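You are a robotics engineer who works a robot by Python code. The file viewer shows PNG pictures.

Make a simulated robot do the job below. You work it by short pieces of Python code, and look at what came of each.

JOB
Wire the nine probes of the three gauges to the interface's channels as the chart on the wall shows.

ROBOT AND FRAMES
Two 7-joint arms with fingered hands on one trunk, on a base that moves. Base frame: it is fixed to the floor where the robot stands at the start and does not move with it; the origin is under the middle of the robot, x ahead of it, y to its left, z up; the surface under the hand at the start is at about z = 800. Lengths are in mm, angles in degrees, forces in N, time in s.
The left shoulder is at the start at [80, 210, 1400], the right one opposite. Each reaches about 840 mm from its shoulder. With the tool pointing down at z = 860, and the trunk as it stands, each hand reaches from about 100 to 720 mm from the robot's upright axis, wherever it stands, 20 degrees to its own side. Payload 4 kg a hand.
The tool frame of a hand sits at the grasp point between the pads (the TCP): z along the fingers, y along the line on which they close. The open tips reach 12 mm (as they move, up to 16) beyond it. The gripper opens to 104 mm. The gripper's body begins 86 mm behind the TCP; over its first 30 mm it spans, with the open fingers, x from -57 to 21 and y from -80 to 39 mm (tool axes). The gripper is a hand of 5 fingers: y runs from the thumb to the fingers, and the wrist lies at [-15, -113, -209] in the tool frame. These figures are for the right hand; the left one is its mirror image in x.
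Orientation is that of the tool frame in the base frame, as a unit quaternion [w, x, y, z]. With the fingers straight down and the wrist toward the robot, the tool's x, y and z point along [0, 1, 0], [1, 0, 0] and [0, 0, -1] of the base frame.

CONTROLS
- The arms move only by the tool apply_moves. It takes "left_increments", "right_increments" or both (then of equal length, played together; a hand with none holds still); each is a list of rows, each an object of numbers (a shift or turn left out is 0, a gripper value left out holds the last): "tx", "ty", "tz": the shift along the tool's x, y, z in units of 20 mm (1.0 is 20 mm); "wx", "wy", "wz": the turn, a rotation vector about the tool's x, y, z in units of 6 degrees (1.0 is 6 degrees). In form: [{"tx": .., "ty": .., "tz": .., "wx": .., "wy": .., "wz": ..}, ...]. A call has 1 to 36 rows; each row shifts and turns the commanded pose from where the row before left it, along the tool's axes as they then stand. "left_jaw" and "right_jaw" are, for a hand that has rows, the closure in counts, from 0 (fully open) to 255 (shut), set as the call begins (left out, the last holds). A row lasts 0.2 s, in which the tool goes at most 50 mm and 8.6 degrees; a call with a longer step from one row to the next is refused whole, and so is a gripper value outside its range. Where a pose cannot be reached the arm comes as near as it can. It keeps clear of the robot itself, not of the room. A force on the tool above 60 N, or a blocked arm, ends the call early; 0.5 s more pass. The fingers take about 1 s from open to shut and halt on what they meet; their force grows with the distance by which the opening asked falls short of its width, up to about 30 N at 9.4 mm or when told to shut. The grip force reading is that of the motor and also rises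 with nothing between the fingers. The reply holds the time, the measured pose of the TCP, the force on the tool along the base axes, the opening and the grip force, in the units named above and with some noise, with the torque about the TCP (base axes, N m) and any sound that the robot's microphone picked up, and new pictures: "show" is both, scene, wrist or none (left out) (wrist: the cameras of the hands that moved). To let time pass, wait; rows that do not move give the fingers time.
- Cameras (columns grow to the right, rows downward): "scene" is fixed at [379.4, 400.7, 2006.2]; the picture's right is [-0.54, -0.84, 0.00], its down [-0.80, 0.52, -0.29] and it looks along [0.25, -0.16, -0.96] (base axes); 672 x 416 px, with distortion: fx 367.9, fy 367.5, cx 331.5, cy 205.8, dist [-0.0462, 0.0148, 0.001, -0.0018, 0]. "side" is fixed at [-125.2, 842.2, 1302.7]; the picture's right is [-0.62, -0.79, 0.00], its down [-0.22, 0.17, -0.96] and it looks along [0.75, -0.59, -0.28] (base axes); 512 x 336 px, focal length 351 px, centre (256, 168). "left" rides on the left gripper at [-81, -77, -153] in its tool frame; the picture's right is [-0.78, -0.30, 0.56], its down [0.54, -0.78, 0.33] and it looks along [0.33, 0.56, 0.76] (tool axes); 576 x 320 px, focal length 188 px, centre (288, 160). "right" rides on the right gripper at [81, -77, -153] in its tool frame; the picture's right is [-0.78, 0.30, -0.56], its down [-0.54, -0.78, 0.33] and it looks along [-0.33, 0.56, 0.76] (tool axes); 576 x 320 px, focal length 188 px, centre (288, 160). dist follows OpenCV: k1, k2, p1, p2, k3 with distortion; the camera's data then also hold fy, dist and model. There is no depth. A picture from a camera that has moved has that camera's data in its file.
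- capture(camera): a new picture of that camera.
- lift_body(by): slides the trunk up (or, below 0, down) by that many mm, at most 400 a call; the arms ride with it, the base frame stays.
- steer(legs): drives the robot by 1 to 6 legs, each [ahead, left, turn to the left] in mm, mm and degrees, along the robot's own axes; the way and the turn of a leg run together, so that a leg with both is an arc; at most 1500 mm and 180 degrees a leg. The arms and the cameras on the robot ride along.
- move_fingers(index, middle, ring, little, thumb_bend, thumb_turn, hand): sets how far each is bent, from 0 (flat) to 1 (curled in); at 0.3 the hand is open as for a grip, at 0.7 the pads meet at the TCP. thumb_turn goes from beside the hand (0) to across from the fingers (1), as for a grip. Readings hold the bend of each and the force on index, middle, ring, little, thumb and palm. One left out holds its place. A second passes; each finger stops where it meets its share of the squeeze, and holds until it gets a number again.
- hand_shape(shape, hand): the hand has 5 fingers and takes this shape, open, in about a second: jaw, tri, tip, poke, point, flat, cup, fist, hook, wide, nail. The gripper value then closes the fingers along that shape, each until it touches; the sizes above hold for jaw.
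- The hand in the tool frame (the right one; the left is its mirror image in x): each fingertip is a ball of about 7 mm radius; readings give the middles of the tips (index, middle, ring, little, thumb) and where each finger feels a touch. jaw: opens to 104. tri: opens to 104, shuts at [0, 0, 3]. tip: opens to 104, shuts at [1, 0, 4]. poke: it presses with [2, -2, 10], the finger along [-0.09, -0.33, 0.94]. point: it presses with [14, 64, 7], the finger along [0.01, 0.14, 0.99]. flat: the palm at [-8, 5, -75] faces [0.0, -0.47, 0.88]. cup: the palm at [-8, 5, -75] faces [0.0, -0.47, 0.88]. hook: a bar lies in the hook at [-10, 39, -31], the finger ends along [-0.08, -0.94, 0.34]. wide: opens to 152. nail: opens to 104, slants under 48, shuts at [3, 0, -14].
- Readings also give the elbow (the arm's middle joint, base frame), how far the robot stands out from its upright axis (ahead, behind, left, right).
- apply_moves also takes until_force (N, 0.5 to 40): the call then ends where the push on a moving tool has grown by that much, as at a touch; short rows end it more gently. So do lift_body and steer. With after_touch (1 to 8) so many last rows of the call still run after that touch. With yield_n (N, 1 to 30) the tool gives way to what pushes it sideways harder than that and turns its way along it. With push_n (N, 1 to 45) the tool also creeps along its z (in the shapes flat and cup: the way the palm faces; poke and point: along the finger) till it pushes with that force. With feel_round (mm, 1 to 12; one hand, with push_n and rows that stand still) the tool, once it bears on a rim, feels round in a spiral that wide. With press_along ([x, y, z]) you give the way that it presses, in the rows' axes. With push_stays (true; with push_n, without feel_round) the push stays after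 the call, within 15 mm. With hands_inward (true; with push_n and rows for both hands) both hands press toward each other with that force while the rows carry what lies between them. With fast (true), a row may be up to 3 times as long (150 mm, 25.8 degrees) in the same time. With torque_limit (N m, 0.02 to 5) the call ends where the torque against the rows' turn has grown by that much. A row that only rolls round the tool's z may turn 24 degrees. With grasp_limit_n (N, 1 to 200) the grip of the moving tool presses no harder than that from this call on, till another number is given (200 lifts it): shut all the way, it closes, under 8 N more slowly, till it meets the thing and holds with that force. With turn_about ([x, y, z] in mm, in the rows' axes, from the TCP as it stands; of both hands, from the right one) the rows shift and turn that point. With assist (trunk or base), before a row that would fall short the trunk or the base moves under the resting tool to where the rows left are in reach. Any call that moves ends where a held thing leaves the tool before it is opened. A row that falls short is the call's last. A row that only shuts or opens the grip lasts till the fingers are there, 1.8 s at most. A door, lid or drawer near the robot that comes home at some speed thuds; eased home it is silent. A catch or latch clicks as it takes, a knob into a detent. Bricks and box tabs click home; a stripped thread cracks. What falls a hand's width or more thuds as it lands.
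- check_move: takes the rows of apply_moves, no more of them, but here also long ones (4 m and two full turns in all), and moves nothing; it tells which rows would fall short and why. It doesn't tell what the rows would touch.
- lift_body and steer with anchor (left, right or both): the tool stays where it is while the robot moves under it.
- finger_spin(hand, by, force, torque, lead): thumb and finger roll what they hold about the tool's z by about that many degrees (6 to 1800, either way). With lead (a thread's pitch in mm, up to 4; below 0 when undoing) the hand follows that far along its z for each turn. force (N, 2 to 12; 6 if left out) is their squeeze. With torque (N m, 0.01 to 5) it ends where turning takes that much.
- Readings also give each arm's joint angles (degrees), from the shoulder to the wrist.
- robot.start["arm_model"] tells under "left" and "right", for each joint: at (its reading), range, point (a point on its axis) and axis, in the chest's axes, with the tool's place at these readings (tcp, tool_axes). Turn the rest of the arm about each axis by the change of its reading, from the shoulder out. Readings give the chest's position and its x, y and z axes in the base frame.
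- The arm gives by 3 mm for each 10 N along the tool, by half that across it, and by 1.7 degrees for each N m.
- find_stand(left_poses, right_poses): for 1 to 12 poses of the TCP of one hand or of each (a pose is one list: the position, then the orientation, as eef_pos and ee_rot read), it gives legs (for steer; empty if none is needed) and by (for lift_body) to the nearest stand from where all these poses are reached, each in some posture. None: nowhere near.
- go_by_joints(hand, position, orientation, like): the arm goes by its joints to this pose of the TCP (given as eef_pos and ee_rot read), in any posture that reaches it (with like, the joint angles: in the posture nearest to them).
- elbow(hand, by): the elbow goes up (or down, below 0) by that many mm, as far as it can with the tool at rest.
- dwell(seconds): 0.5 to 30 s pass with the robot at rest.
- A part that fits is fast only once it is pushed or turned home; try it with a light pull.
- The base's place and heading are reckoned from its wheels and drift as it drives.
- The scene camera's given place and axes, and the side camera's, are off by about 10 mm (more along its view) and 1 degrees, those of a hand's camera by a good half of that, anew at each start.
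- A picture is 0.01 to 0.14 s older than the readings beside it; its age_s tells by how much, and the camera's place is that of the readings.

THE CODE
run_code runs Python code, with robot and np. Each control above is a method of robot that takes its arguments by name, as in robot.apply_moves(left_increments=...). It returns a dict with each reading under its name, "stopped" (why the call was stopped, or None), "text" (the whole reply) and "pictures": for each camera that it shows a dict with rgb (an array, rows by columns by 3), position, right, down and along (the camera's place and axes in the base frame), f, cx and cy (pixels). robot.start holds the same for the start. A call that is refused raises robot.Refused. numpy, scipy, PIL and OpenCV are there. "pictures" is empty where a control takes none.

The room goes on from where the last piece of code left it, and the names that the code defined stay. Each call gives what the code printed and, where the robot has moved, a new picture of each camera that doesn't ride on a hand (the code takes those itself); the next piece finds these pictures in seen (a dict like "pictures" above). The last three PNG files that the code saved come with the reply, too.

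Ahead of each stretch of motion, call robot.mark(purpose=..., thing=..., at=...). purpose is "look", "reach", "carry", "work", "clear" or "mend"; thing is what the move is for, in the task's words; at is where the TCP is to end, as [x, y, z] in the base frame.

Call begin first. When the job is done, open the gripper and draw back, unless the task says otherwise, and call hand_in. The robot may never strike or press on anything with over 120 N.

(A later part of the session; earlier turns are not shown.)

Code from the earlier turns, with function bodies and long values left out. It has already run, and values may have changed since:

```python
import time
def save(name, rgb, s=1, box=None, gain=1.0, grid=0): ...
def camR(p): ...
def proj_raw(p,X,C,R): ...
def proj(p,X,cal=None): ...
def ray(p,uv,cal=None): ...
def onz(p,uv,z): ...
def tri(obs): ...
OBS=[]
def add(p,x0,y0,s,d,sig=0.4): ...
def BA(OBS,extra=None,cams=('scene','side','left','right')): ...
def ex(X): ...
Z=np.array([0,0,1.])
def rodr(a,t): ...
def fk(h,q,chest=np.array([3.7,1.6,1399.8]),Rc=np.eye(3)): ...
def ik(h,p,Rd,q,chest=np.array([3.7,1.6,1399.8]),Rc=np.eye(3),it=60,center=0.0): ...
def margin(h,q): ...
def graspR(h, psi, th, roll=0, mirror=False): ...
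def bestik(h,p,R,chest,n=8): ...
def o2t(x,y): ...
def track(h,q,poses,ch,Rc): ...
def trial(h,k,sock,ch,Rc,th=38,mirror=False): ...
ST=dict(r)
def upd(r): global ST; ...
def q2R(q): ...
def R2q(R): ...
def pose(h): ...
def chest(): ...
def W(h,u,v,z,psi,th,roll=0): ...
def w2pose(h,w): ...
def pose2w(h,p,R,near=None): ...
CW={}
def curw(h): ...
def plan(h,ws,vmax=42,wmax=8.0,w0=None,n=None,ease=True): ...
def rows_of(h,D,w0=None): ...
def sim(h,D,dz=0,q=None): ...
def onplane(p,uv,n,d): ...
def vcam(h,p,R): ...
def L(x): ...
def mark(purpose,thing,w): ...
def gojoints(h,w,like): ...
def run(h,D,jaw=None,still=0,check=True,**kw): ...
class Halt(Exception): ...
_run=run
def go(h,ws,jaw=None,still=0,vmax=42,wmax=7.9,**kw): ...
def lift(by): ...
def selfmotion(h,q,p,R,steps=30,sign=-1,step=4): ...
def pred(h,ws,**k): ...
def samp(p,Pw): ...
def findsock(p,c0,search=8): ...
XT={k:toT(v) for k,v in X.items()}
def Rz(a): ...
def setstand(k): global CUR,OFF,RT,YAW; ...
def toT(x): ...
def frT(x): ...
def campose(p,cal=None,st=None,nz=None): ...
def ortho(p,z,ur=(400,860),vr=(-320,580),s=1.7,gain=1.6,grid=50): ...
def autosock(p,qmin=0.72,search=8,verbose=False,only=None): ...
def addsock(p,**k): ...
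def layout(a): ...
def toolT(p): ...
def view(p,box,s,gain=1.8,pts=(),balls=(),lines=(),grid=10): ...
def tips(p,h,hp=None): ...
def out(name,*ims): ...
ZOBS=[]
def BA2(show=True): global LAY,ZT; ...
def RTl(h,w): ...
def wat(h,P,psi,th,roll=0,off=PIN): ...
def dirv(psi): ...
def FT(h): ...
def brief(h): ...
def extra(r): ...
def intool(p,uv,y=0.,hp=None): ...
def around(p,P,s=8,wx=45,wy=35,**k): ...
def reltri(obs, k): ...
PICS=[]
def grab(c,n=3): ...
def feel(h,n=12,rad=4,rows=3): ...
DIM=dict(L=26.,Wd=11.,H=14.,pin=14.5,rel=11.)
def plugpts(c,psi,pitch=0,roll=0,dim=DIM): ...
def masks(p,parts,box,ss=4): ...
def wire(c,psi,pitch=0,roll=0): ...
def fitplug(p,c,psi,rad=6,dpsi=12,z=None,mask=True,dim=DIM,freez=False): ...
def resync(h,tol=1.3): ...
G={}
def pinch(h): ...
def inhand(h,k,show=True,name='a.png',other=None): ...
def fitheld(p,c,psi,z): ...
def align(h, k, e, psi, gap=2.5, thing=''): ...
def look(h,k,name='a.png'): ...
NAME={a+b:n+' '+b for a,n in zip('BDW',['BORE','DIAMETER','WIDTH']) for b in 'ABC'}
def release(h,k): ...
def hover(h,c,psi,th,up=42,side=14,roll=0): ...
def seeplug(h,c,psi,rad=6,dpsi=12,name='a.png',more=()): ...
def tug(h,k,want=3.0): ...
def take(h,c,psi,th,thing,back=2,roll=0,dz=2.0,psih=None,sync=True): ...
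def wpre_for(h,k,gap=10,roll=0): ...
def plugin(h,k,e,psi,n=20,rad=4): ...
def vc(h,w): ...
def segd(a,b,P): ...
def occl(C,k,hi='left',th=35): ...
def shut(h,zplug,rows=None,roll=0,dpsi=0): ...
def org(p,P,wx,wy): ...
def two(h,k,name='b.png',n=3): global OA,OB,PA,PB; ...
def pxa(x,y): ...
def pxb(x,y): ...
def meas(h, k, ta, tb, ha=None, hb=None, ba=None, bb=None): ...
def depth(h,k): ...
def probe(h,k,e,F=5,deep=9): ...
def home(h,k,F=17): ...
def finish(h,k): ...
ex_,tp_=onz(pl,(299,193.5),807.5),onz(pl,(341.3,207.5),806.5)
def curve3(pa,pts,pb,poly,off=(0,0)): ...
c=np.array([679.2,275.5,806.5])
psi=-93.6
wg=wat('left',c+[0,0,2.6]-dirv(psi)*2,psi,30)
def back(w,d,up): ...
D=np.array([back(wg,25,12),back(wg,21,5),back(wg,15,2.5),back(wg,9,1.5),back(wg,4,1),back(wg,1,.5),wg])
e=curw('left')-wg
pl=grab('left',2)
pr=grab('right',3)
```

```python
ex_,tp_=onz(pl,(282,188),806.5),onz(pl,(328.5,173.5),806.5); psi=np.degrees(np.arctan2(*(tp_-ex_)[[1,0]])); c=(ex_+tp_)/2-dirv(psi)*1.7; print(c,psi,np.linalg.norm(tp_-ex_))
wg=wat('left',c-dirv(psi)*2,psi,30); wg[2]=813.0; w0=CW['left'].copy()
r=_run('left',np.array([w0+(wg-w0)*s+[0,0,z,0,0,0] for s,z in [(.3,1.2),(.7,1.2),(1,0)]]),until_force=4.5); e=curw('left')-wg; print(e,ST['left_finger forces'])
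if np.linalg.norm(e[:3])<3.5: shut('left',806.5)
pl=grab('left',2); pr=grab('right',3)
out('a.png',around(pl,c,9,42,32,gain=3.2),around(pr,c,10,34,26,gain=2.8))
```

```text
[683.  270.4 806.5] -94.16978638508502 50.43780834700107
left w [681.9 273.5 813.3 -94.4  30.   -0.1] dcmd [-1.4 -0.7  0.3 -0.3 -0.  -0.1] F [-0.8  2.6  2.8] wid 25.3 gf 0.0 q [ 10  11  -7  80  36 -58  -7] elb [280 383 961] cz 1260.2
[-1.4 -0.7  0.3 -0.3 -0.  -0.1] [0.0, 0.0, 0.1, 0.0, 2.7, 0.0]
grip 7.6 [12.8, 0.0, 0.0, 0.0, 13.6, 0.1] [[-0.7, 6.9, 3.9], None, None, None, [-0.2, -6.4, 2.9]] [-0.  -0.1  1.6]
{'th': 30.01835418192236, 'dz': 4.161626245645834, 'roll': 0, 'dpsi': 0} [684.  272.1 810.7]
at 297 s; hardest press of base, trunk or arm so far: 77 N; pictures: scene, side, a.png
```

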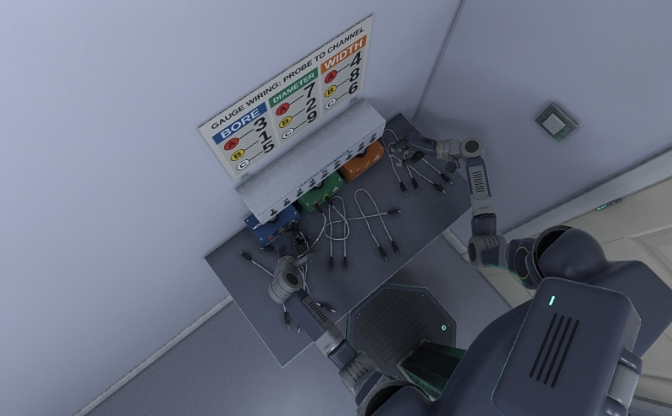

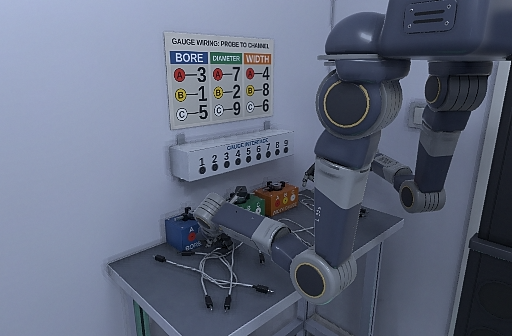

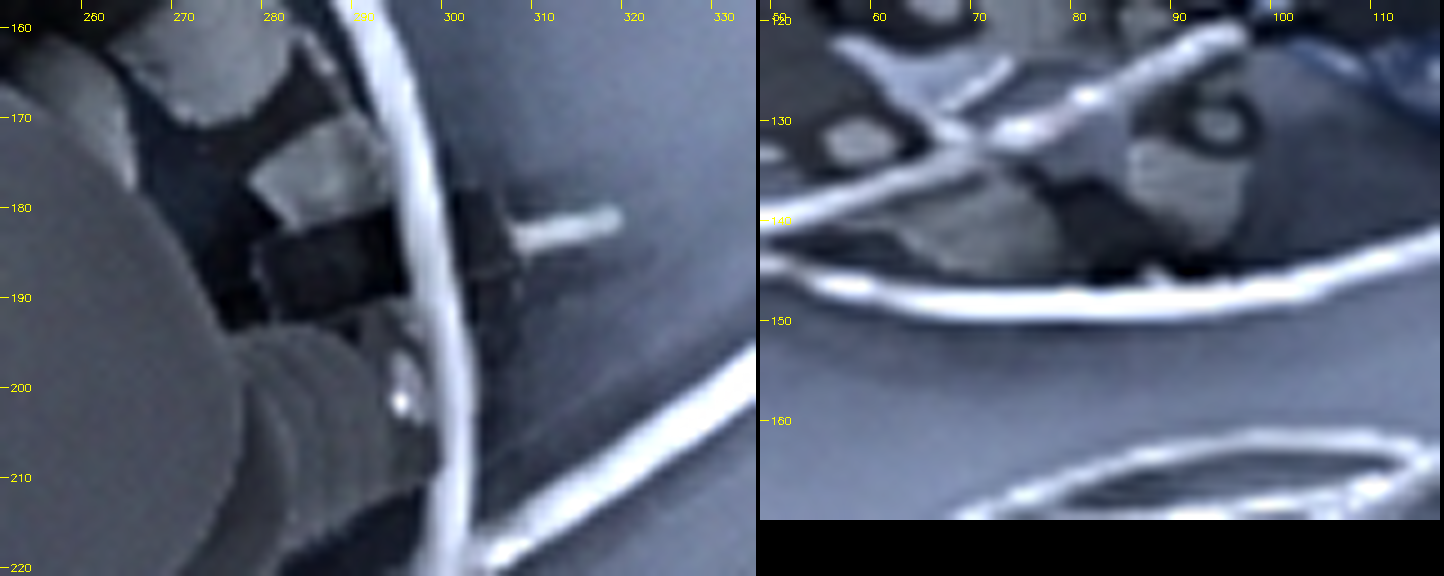

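```python
resync('left',1.8); w0=CW['left'].copy(); G['left']['dz']=3.5
def wpre_for(h,k,gap=8,roll=0):
    return wat(h,XT[k]+[-28-gap,0,np.clip(G[h]['dz'],0,4)],-G[h]['dpsi'],G[h]['th'],roll,off=np.array([-1.5 if h=='left' else 1.5,-0.5,3.3]))
wpre=wpre_for('left','I5')
mark('carry','BORE C lead to channel 5',wpre)
ws=[w0+[0,18,5,2,0,0],W('l',682,312,835,-72,30),W('l',672,290,890,-45,30),W('l',668,215,965,-20,30)]
pred('left',ws+[wpre]); go('left',ws,vmax=30)
print(ST['left_touch'])
pc=grab('scene',3); ps=grab('side',3); pr=grab('right',3)
out('a.png',view(ps,(145,165,295,315),5,1.6,grid=20),view(pr,(0,0,190,190),4,2.2,grid=20))
```

```text
pred left n 14 q [ -52.3   55.6   13.7   58.8  -62.  -109.9  120.5] err 0.0 minmargin 3 elb [ 381.4  182.8 1075. ] elb vmin 183 elb zmin 960 wrist [ 590.9   15.  1210.7]
left w [666.1 214.9 963.7 -19.9  29.9  -0.1] dcmd [-1.9 -0.1 -1.3  0.1 -0.1 -0.1] F [0.6 0.3 0.3] wid 6.6 gf 13.3 q [ -22   25  -22   95  -37 -105  109] elb [343 342 982] cz 1260.1
[[-0.8, 6.8, 4.6], None, None, None, [0.6, -6.5, 2.4]]
at 300 s; hardest press of base, trunk or arm so far: 77 N; pictures: scene, side, a.png
```

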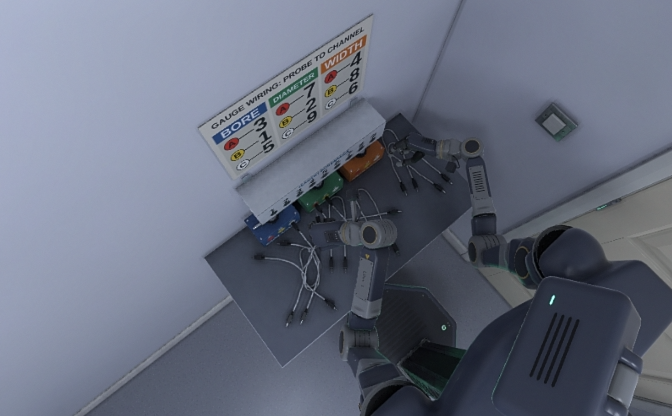

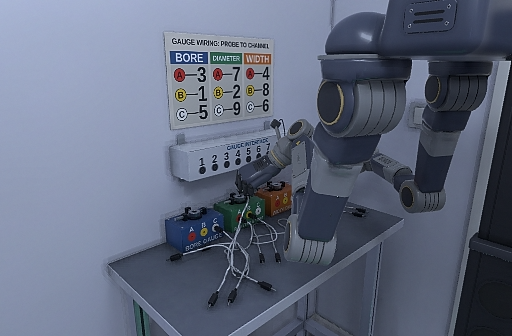

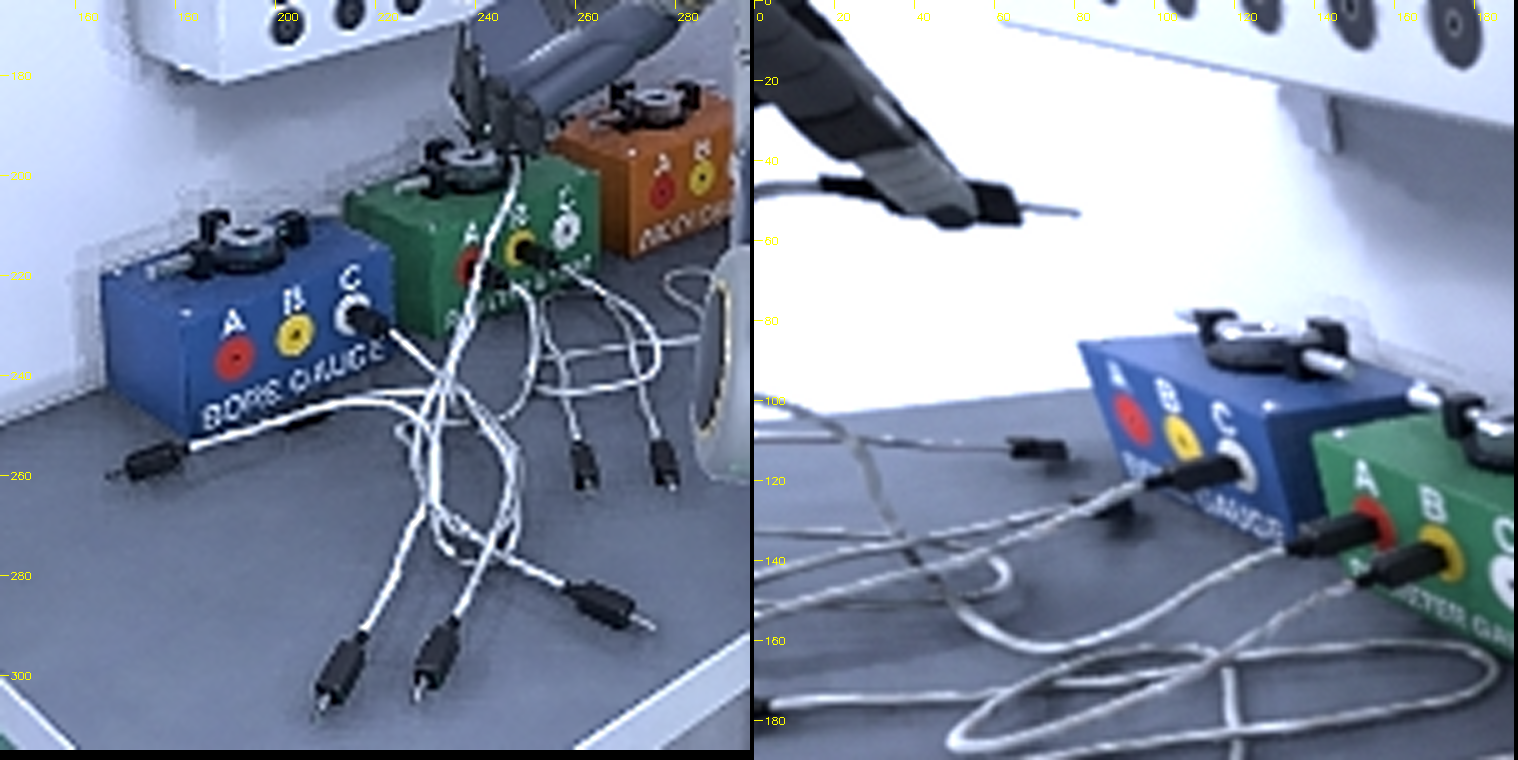

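```python
pl=grab('left',2); t,R=toolT(pl); P=t+R@pinch('left')
c,psi,i=fitheld(pl,P+dirv(-20),-20,P[2]-3.5); print(c,psi,P)
out('b.png',around(pl,P+dirv(-20)*8,10,38,22,gain=2.8,lines=wire(c,psi)),around(pr,P+dirv(-20)*3,10,42,22,gain=1.8,lines=wire(c,psi)))
```

```text
[670.5 215.5 957.4] -25.074688496445013 [668.  214.4 960.9]
at 300 s; hardest press of base, trunk or arm so far: 77 N; pictures: b.png
```

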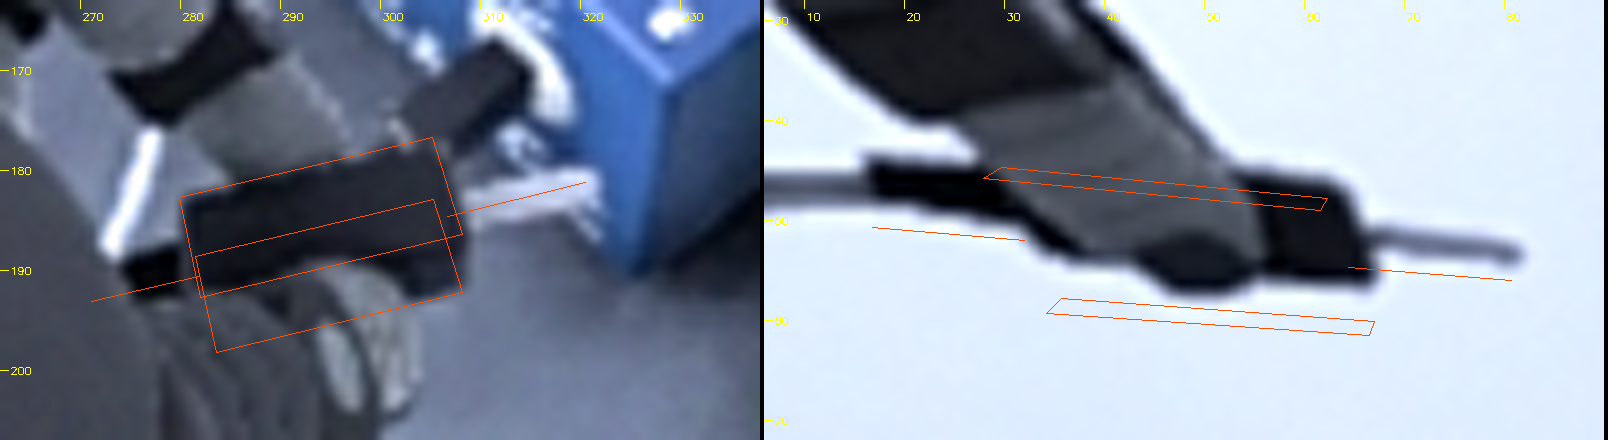

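```python
DIM.update(Wd=12.,H=12.)
seenp=[]; n=0
for p in PICS:
    if p['name'] in('left','right') and 'used' not in p:
        p['used']=1; key=(p['name'],)+tuple(np.round(p['position']/12))
        if key in seenp: continue
        o=autosock(p,qmin=0.8)
        if len(o)>=2:
            seenp.append(key); n+=1
            for k,v in o.items(): OBS.append((p,k,v[0],0.25))
print(n,len(OBS))
ZOBS[:]=[(801.3,0.7)]
t=time.time(); BA2(); print(time.time()-t)
```

```text
19 386
rms 0.46185628537743895 tool res [-0.   1.  -1.8  1.9  0.3  1.1  1.3 -0.7 -0.2  0.2]
scene [-7.04, 1.71, 16.9, 0.31, 0.01, -0.19] [5.12, 5.74, 1.89, 0.27, 0.24, 0.15]
side [0.92, -7.96, -5.97, -0.01, -0.3, 0.0] [2.65, 2.66, 1.74, 0.13, 0.15, 0.1]
left [-4.88, 5.63, 3.23, -0.43, 0.61, -0.17] [0.36, 0.48, 0.66, 0.07, 0.08, 0.08]
right [-1.72, 4.08, -6.69, 0.06, -0.17, -0.1] [0.61, 0.64, 0.72, 0.11, 0.09, 0.08]
{0: [6.1, -7.68, 3.01], 1: [5.92, -8.02, 0.9], 2: [5.92, -10.82, 0.86], 3: [5.97, -10.42, 0.5]}
LAY [747.4, 128.0, 44.1, 1031.74, 844.07, 180.27, 42.07, 747.48, 127.94] [0.01, 0.01, 0.07, 0.71, 0.71, 0.23, 0.08, 0.27, 0.16]
table z 800.9632982844589 plug z 808.3475036137623
left 3 [-0.52, 0.16, 0.18, -0.04, -0.1, 0.0]
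left 3 [-0.26, 0.31, 0.1, -0.05, -0.05, 0.02]
left 3 [0.69, -0.39, -0.05, 0.09, 0.18, -0.02]
left 3 [0.32, -0.08, -0.11, 0.01, 0.03, 0.03]
left 3 [-0.13, 0.02, -0.04, 0.01, 0.02, 0.06]
left 3 [-0.09, 0.73, -0.49, -0.02, 0.08, -0.04]
20.118593454360962
at 300 s; hardest press of base, trunk or arm so far: 77 N; pictures: none, as the robot has not moved
```

```python
G['left'].update(dz=2.2,dpsi=-4,th=31.3); resync('left',1.5)
wpre=wpre_for('left','I5')
ws=[W('l',682,150,1020,-4,31),wpre]
pred('left',ws); go('left',ws,vmax=25)
e,psi,c=inhand('left','I5'); print(ST['left_touch'])
ps=grab('side',3); out('b.png',view(ps,(145,145,295,315),4.5,1.6,grid=20))
```

```text
pred left n 5 q [ -55.3   57.8   20.3   55.4  -68.2 -108.7  124.4] err 0.0 minmargin 3 elb [ 373.6  168.8 1084.3] elb vmin 169 elb zmin 988 wrist [ 595.1    6.6 1206.9]
left w [ 709.3  126.1 1036.4    3.6   31.8    0.1] dcmd [ 0.9 -2.1  0.4 -0.4  0.5  0.1] F [ 0.1 -0.  -0.1] wid 6.5 gf 13.2 q [ -48   56    3   56  -54 -115  128] elb [ 398  199 1075] cz 1261.6
plug [-33.7  -0.7   0.8] psi 5.3 -165 tip rel [-6.4  1.5  0.8] socket seen off [0.  0.3 0. ] pinch rel [-34.5  -0.9   3. ]
[[-3.2, 8.1, 4.0], None, None, None, [-1.5, -5.2, 2.4]]
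at 303 s; hardest press of base, trunk or arm so far: 77 N; pictures: scene, side, a.png, b.png
```

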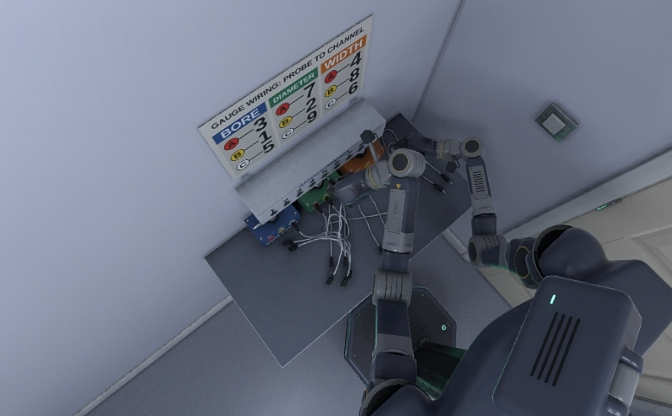

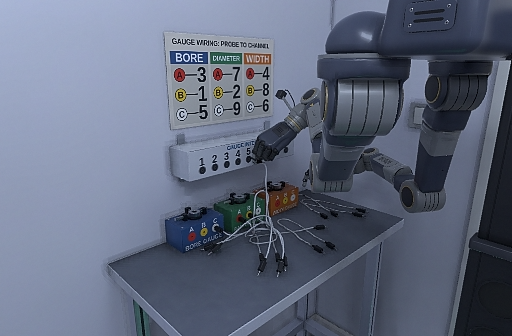

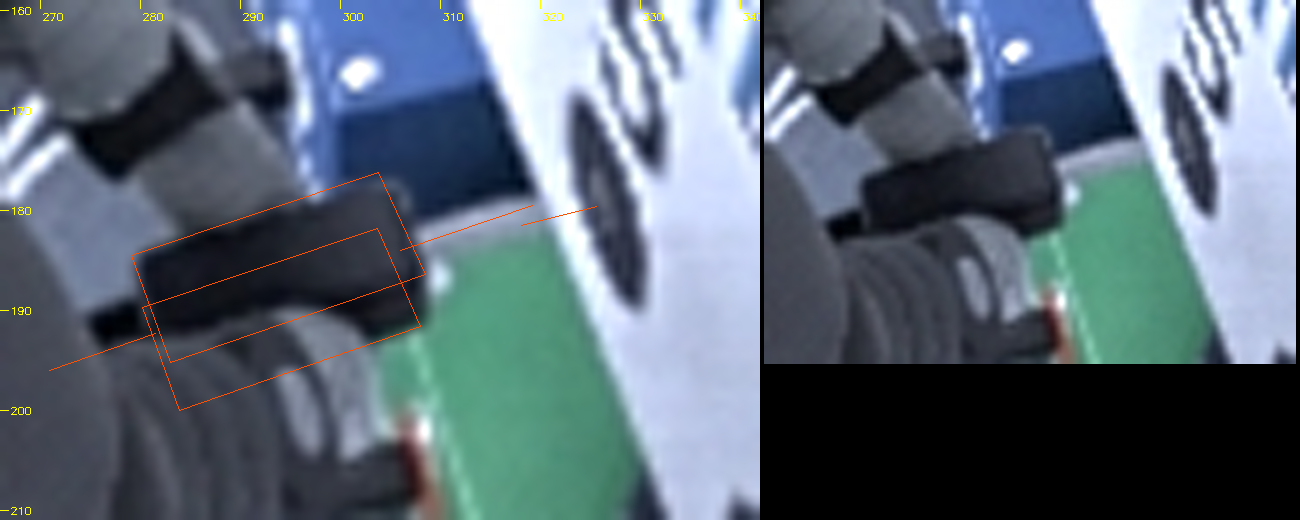

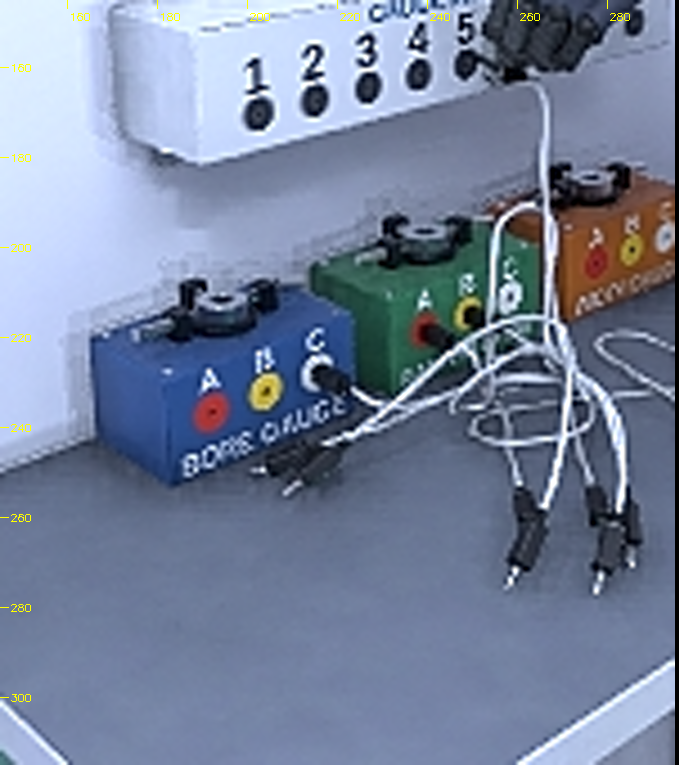

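```python
mark('carry','BORE C lead to channel 5',CW['left'])
r=upd(robot.lift_body(by=70,anchor='left')); extra(r)
for h in CW: CW[h]=curw(h); brief(h)
two('left','I5')
```

```text
left w [ 709.5  125.8 1036.     3.6   31.8    0.1] dcmd [0. 0. 0. 0. 0. 0.] F [ 0.2  1.  -0.7] wid 5.5 gf 13.7 q [ -49   51    5   51  -53 -108  136] elb [ 386  210 1124] cz 1328.0
right w [ 694.6 -120.1  958.9   99.9   32.9  -25.1] dcmd [0. 0. 0. 0. 0. 0.] F [ 0.4 -0.   0. ] wid 23.8 gf 0.0 q [ 42  19  -7  72  70 -74 -51] elb [ 300 -101 1039] cz 1328.0
at 304 s; hardest press of base, trunk or arm so far: 77 N; pictures: scene, side, b.png
```

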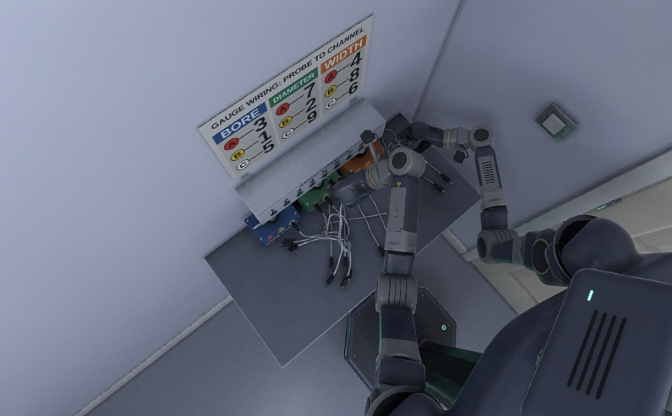

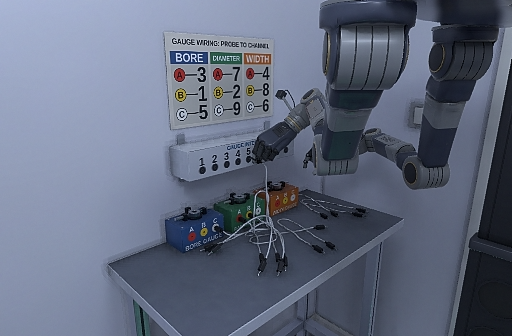

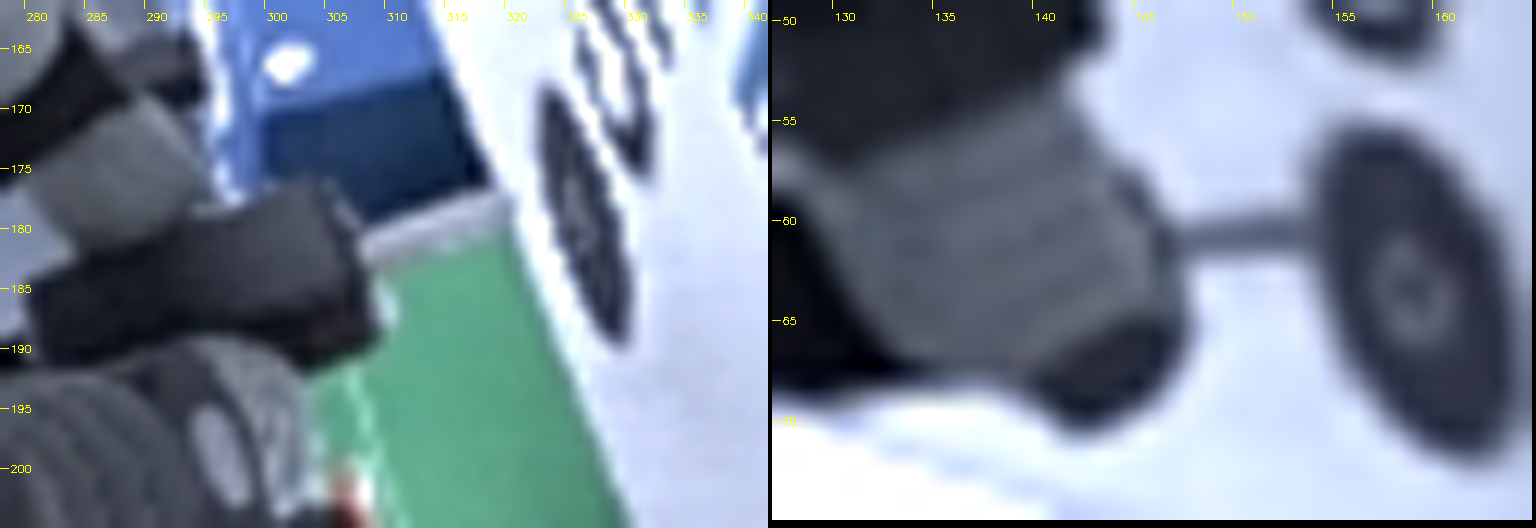

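```python
e,psi=meas('left','I5',(512,205),(1335,228),(585,217),(1414,292),(360,252),(1165,241))
print(ST['left_touch'],ST['left_fingertips'],ST['left_finger forces'])
out('a.png',view(PA,(268,165,330,200),13,3.0,grid=5),view(PB,(105,42,170,77),11,2.0,grid=5))
```

```text
hole auto-manual [-0.2  0. ]
 hole auto-manual [0.3 0.2]
tip [-5.9  0.2  4.2] res [ 0.7  0.2 -0.6 -0.1] hole seen off [ 1.9  0.5 -0.8] pinch [-36.2  -1.4   1.5] psi 3.0 pitch 9.2
pin dir [12.8  0.8  0.8] 3.569200766049603
[[-0.8, 7.6, 4.4], None, None, None, [-1.8, -5.0, 3.1]] [[-0.4, 12.1, 4.2], [8.5, -1.7, -59.6], [25.7, -4.3, -66.2], [37.1, -5.4, -71.1], [-0.9, -10.4, 3.6]] [13.0, 0.0, 0.0, 0.0, 12.7, 0.0]
at 304 s; hardest press of base, trunk or arm so far: 77 N; pictures: a.png
```

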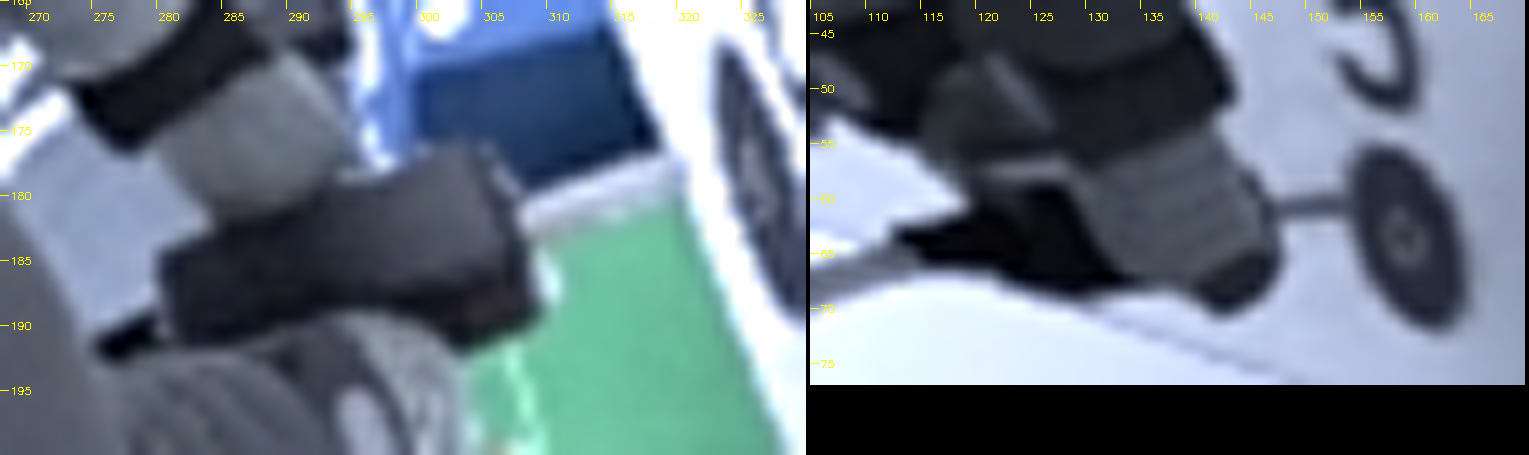

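```python
def align(h,k,e,psi,gap=3,thing=None,pitch=0):
    wm=curw(h); tipw=XT[k]+np.array(e,float); off=RTl(h,wm).T@(tipw-wm[:3])
    w1=wat(h,XT[k]+[-gap,0,0],wm[3]-psi,wm[4]-pitch,wm[5],off=off); d=w1-wm
    mark('work',thing or 'plug into '+NAME[k],w1+[gap+15,0,0,0,0,0])
    n=max(2,int(np.ceil(np.linalg.norm(d[3:])/6))+1)
    D=np.array([CW[h]+d*np.array([s*s]+[min(1,s*1.5)]*5) for s in np.linspace(0,1,n+1)[1:]]); r=_run(h,D)
    if r['stopped']: raise Halt(r['stopped'])
E=tri([(PA,(275.5,191.8)),(PB,(113,64.6))]); B=tri([(PA,(320.3,178.1)),(PB,(155.2,60.4))]); v=B-E; print(v,np.degrees(np.arctan2(v[1],v[0])),np.degrees(np.arctan2(v[2],np.hypot(*v[:2]))))
align('left','I5',[-5.9,0.2,4.2],2,pitch=5.5)
two('left','I5')
```

```text
[48.7 -1.6  6.3] -1.8454402793807874 7.380897600877492
left w [ 713.1  127.6 1033.8    1.8   26.3   -0. ] dcmd [ 0.6  0.8 -1.1  0.2 -0.  -0.2] F [-0.3  0.2  0.2] wid 5.5 gf 13.4 q [ -48   53    6   49  -51 -108  131] elb [ 395  203 1131] cz 1328.0
at 305 s; hardest press of base, trunk or arm so far: 77 N; pictures: scene, side, b.png
```

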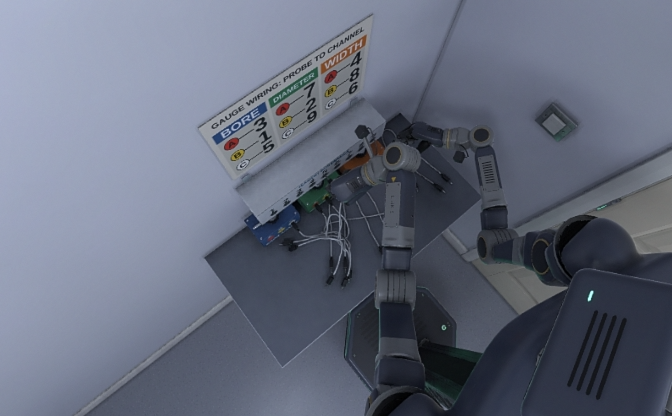

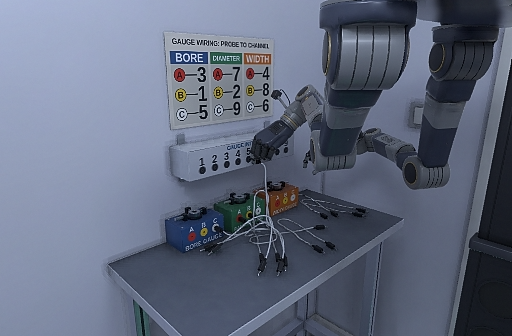

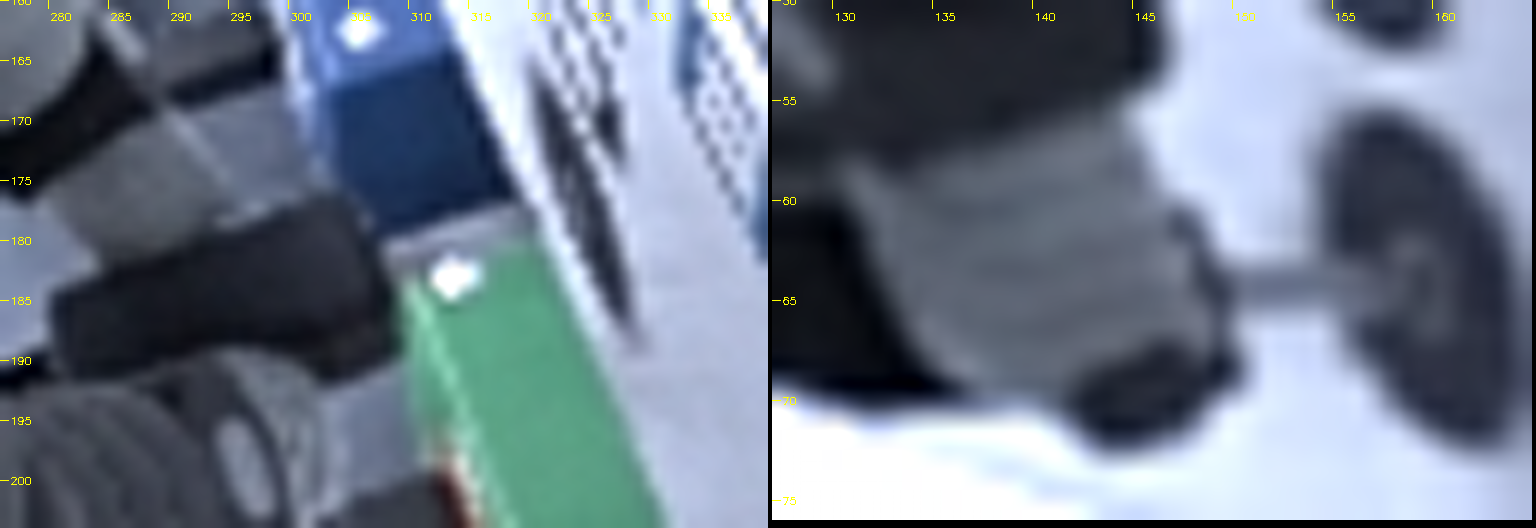

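```python
def seat(h,k,e):
    dep,r=probe(h,k,np.array(e,float),F=6)
    if dep<4.5: two(h,k); raise Halt('pin did not enter')
    return finish(h,k)
im=seat('left','I5',[-3.5,0.2,-0.5])
pc=grab('scene',5); ps=grab('side',4); pr=grab('right',4)
out('a.png',im,view(ps,(185,150,305,290),6,1.6,grid=20))
```

```text
> stopped in row 6 (left hand): the force on the tool changed by as much as was asked; the commanded pose now lies on the row's line, as far along as the tool got
left w [ 717.7  127.2 1034.     1.9   26.3   -0.1] dcmd [0. 0. 0. 0. 0. 0.] F [-0.  -0.4  0.8] wid 5.3 gf 24.1 q [ -47   54    6   48  -51 -108  131] elb [ 399  202 1139] cz 1328.0
probe: tip depth -1.5 stopped 23.1
Traceback (most recent call last):
  File "code78", line 6, in <module>
    im=seat('left','I5',[-3.5,0.2,-0.5])
  File "code78", line 4, in seat
    if dep<4.5: two(h,k); raise Halt('pin did not enter')
                          ^^^^^^^^^^^^^^^^^^^^^^^^^^^^^^^
Halt: pin did not enter
at 309 s; hardest press of base, trunk or arm so far: 77 N; pictures: scene, side, b.png
```

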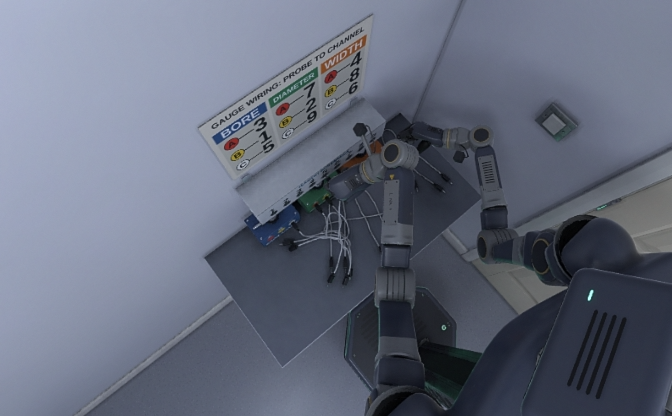

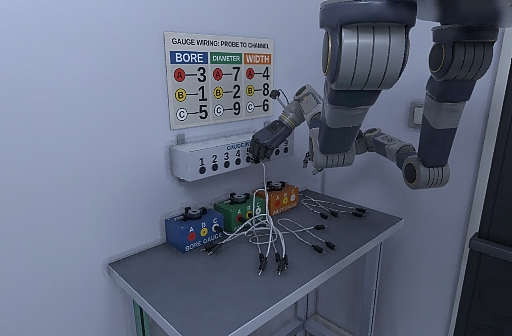

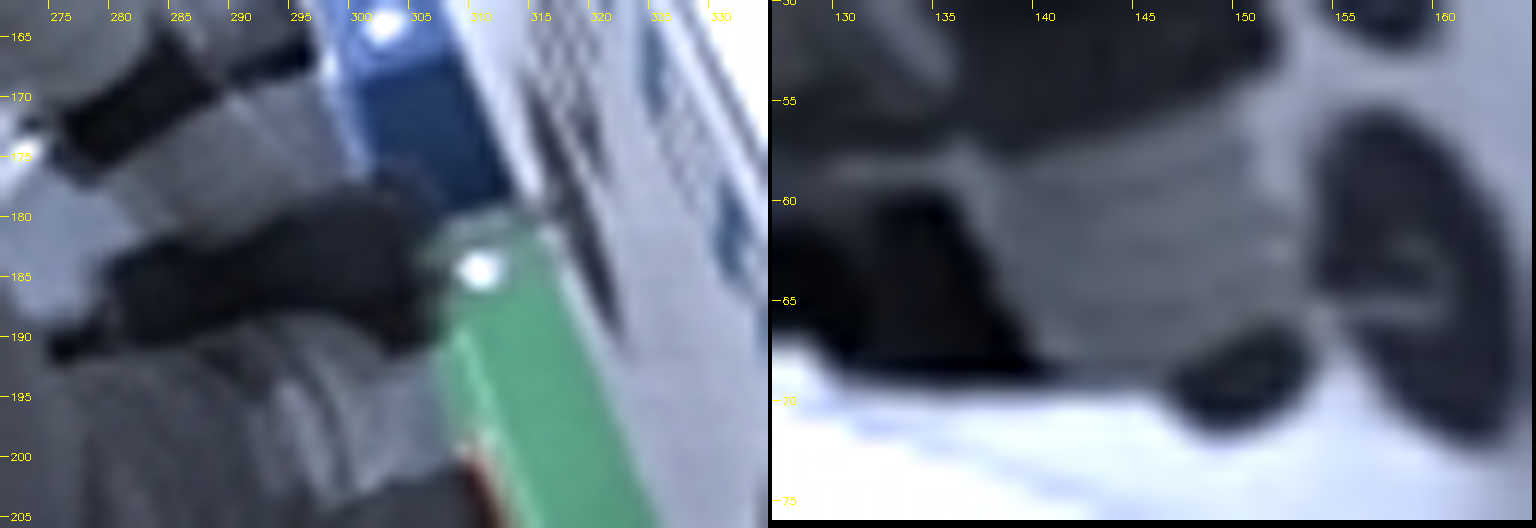

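```python
r=upd(robot.dwell(seconds=0.5)); print(ST['left_touch'],ST['left_fingertips'],ST['left_finger forces'],FT('left'),ST['left_width'],depth('left','I5'))
two('left','I5')
```

```text
[[-1.9, 8.3, 4.1], None, None, None, [-1.8, -5.0, 3.6]] [[-0.9, 10.2, 4.3], [8.5, -1.7, -59.6], [25.7, -3.4, -66.5], [38.3, -6.6, -71.3], [-1.1, -9.9, 3.0]] [12.9, 0.0, 0.0, 0.0, 13.5, 0.0] [-0.7 -0.4 -1.3] 7.4 -27.257027895395026
at 309 s; hardest press of base, trunk or arm so far: 77 N; pictures: scene, side, b.png
```

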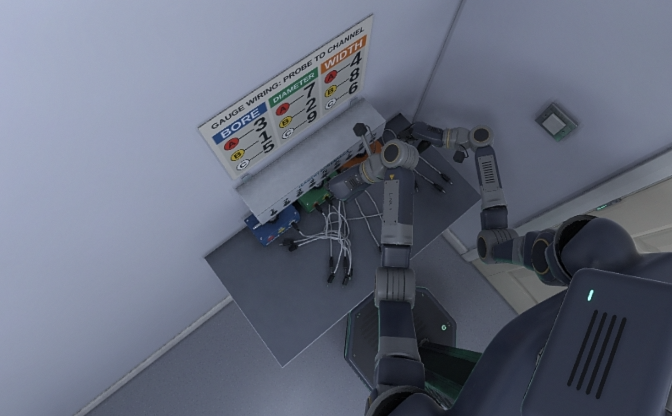

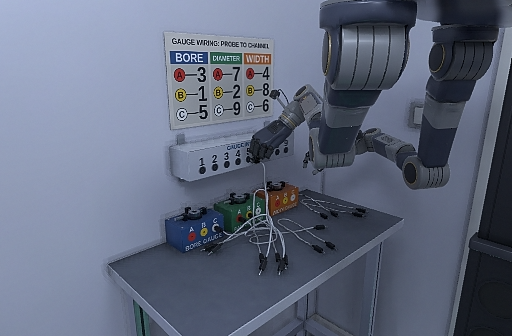

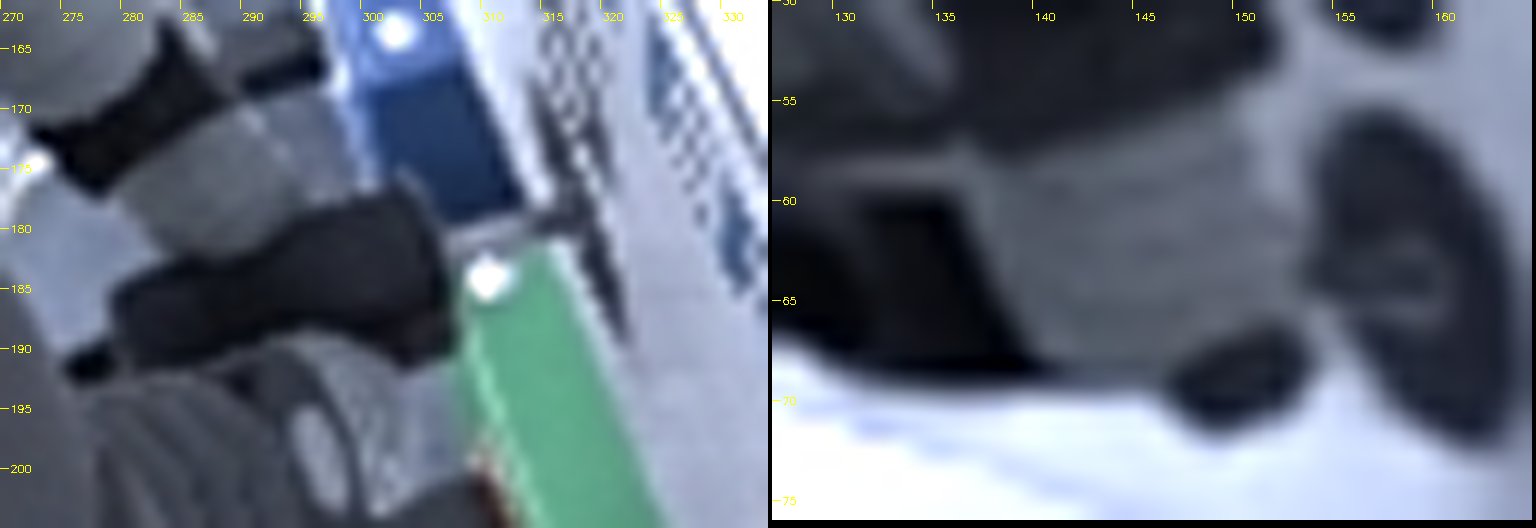

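```python
CW['left']=curw('left'); w0=CW['left'].copy(); d0=depth('left','I5')
r=_run('left',np.array([w0+[x,0,0,0,0,0] for x in [1.5,3,4.5,6,7.5,9]]),until_force=10,check=False)
print('pinch depth',d0,depth('left','I5'),ST['left_touch'])
if depth('left','I5')>-23.5:
    im=finish('left','I5')
    pc=grab('scene',5); ps=grab('side',4); pr=grab('right',4)
    out('a.png',im,view(ps,(185,150,305,290),6,1.6,grid=20))
else: two('left','I5')
```

```text
left w [ 725.2  127.  1035.3    1.8   26.1    0.2] dcmd [-1.5  0.6  2.   0.   0.   0. ] F [-3.7 -1.1 -1.9] wid 5.9 gf 30.1 q [ -46   56    6   45  -50 -107  131] elb [ 403  204 1144] cz 1328.6
pinch depth -27.257027895395026 -20.511441421182326 [[-1.5, 8.3, 3.5], None, None, None, [-0.2, -3.7, 2.9]]
   > heard: snap
   > stopped in row 10 (left hand): the force on the tool changed by as much as was asked; the commanded pose now lies on the row's line, as far along as the tool got
left w [ 734.2  125.6 1034.6    2.    25.5    0.3] dcmd [0. 0. 0. 0. 0. 0.] F [-6.9  0.  -0.5] wid 5.5 gf 29.9 q [ -45   58    6   41  -50 -106  132] elb [ 412  204 1148] cz 1327.8
home: pinch at -13.0 F [-6.9  0.  -0.5]
left w [ 733.   128.5 1034.4    1.8   25.7    0.1] dcmd [ 4.7  2.9 -0.2 -0.2  0.2 -0.2] F [ 3.7 -1.7 -0.1] wid 5.4 gf 30.0 q [ -46   57    6   43  -50 -106  131] elb [ 405  202 1147] cz 1327.9
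tug 5.8 F 3.7 moved -1.1
released 24.1 [ 0.1  0.4 -1.1] None
at 318 s; hardest press of base, trunk or arm so far: 77 N; pictures: scene, side, a.png
```

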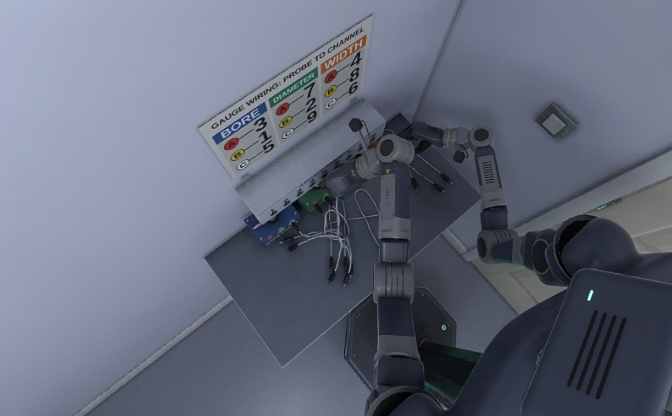

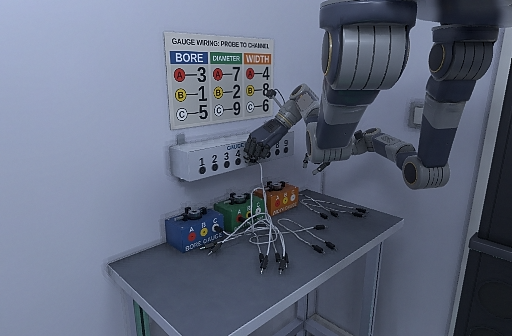

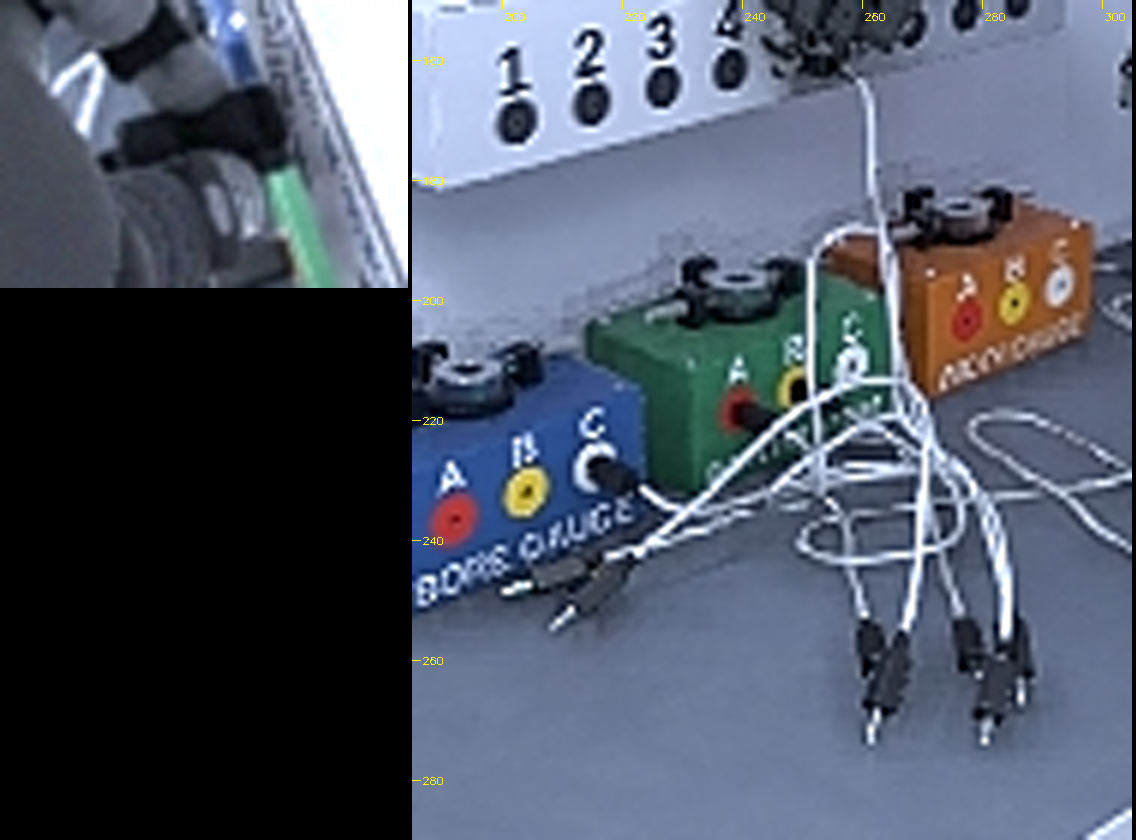

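```python
pl=grab('left',3)
out('a.png',view(pr,(0,40,200,260),5,2.0,grid=20))
out('b.png',view(pc,(265,195,375,295),9,1.8,grid=10))
```

```text
at 318 s; hardest press of base, trunk or arm so far: 77 N; pictures: a.png, b.png
```

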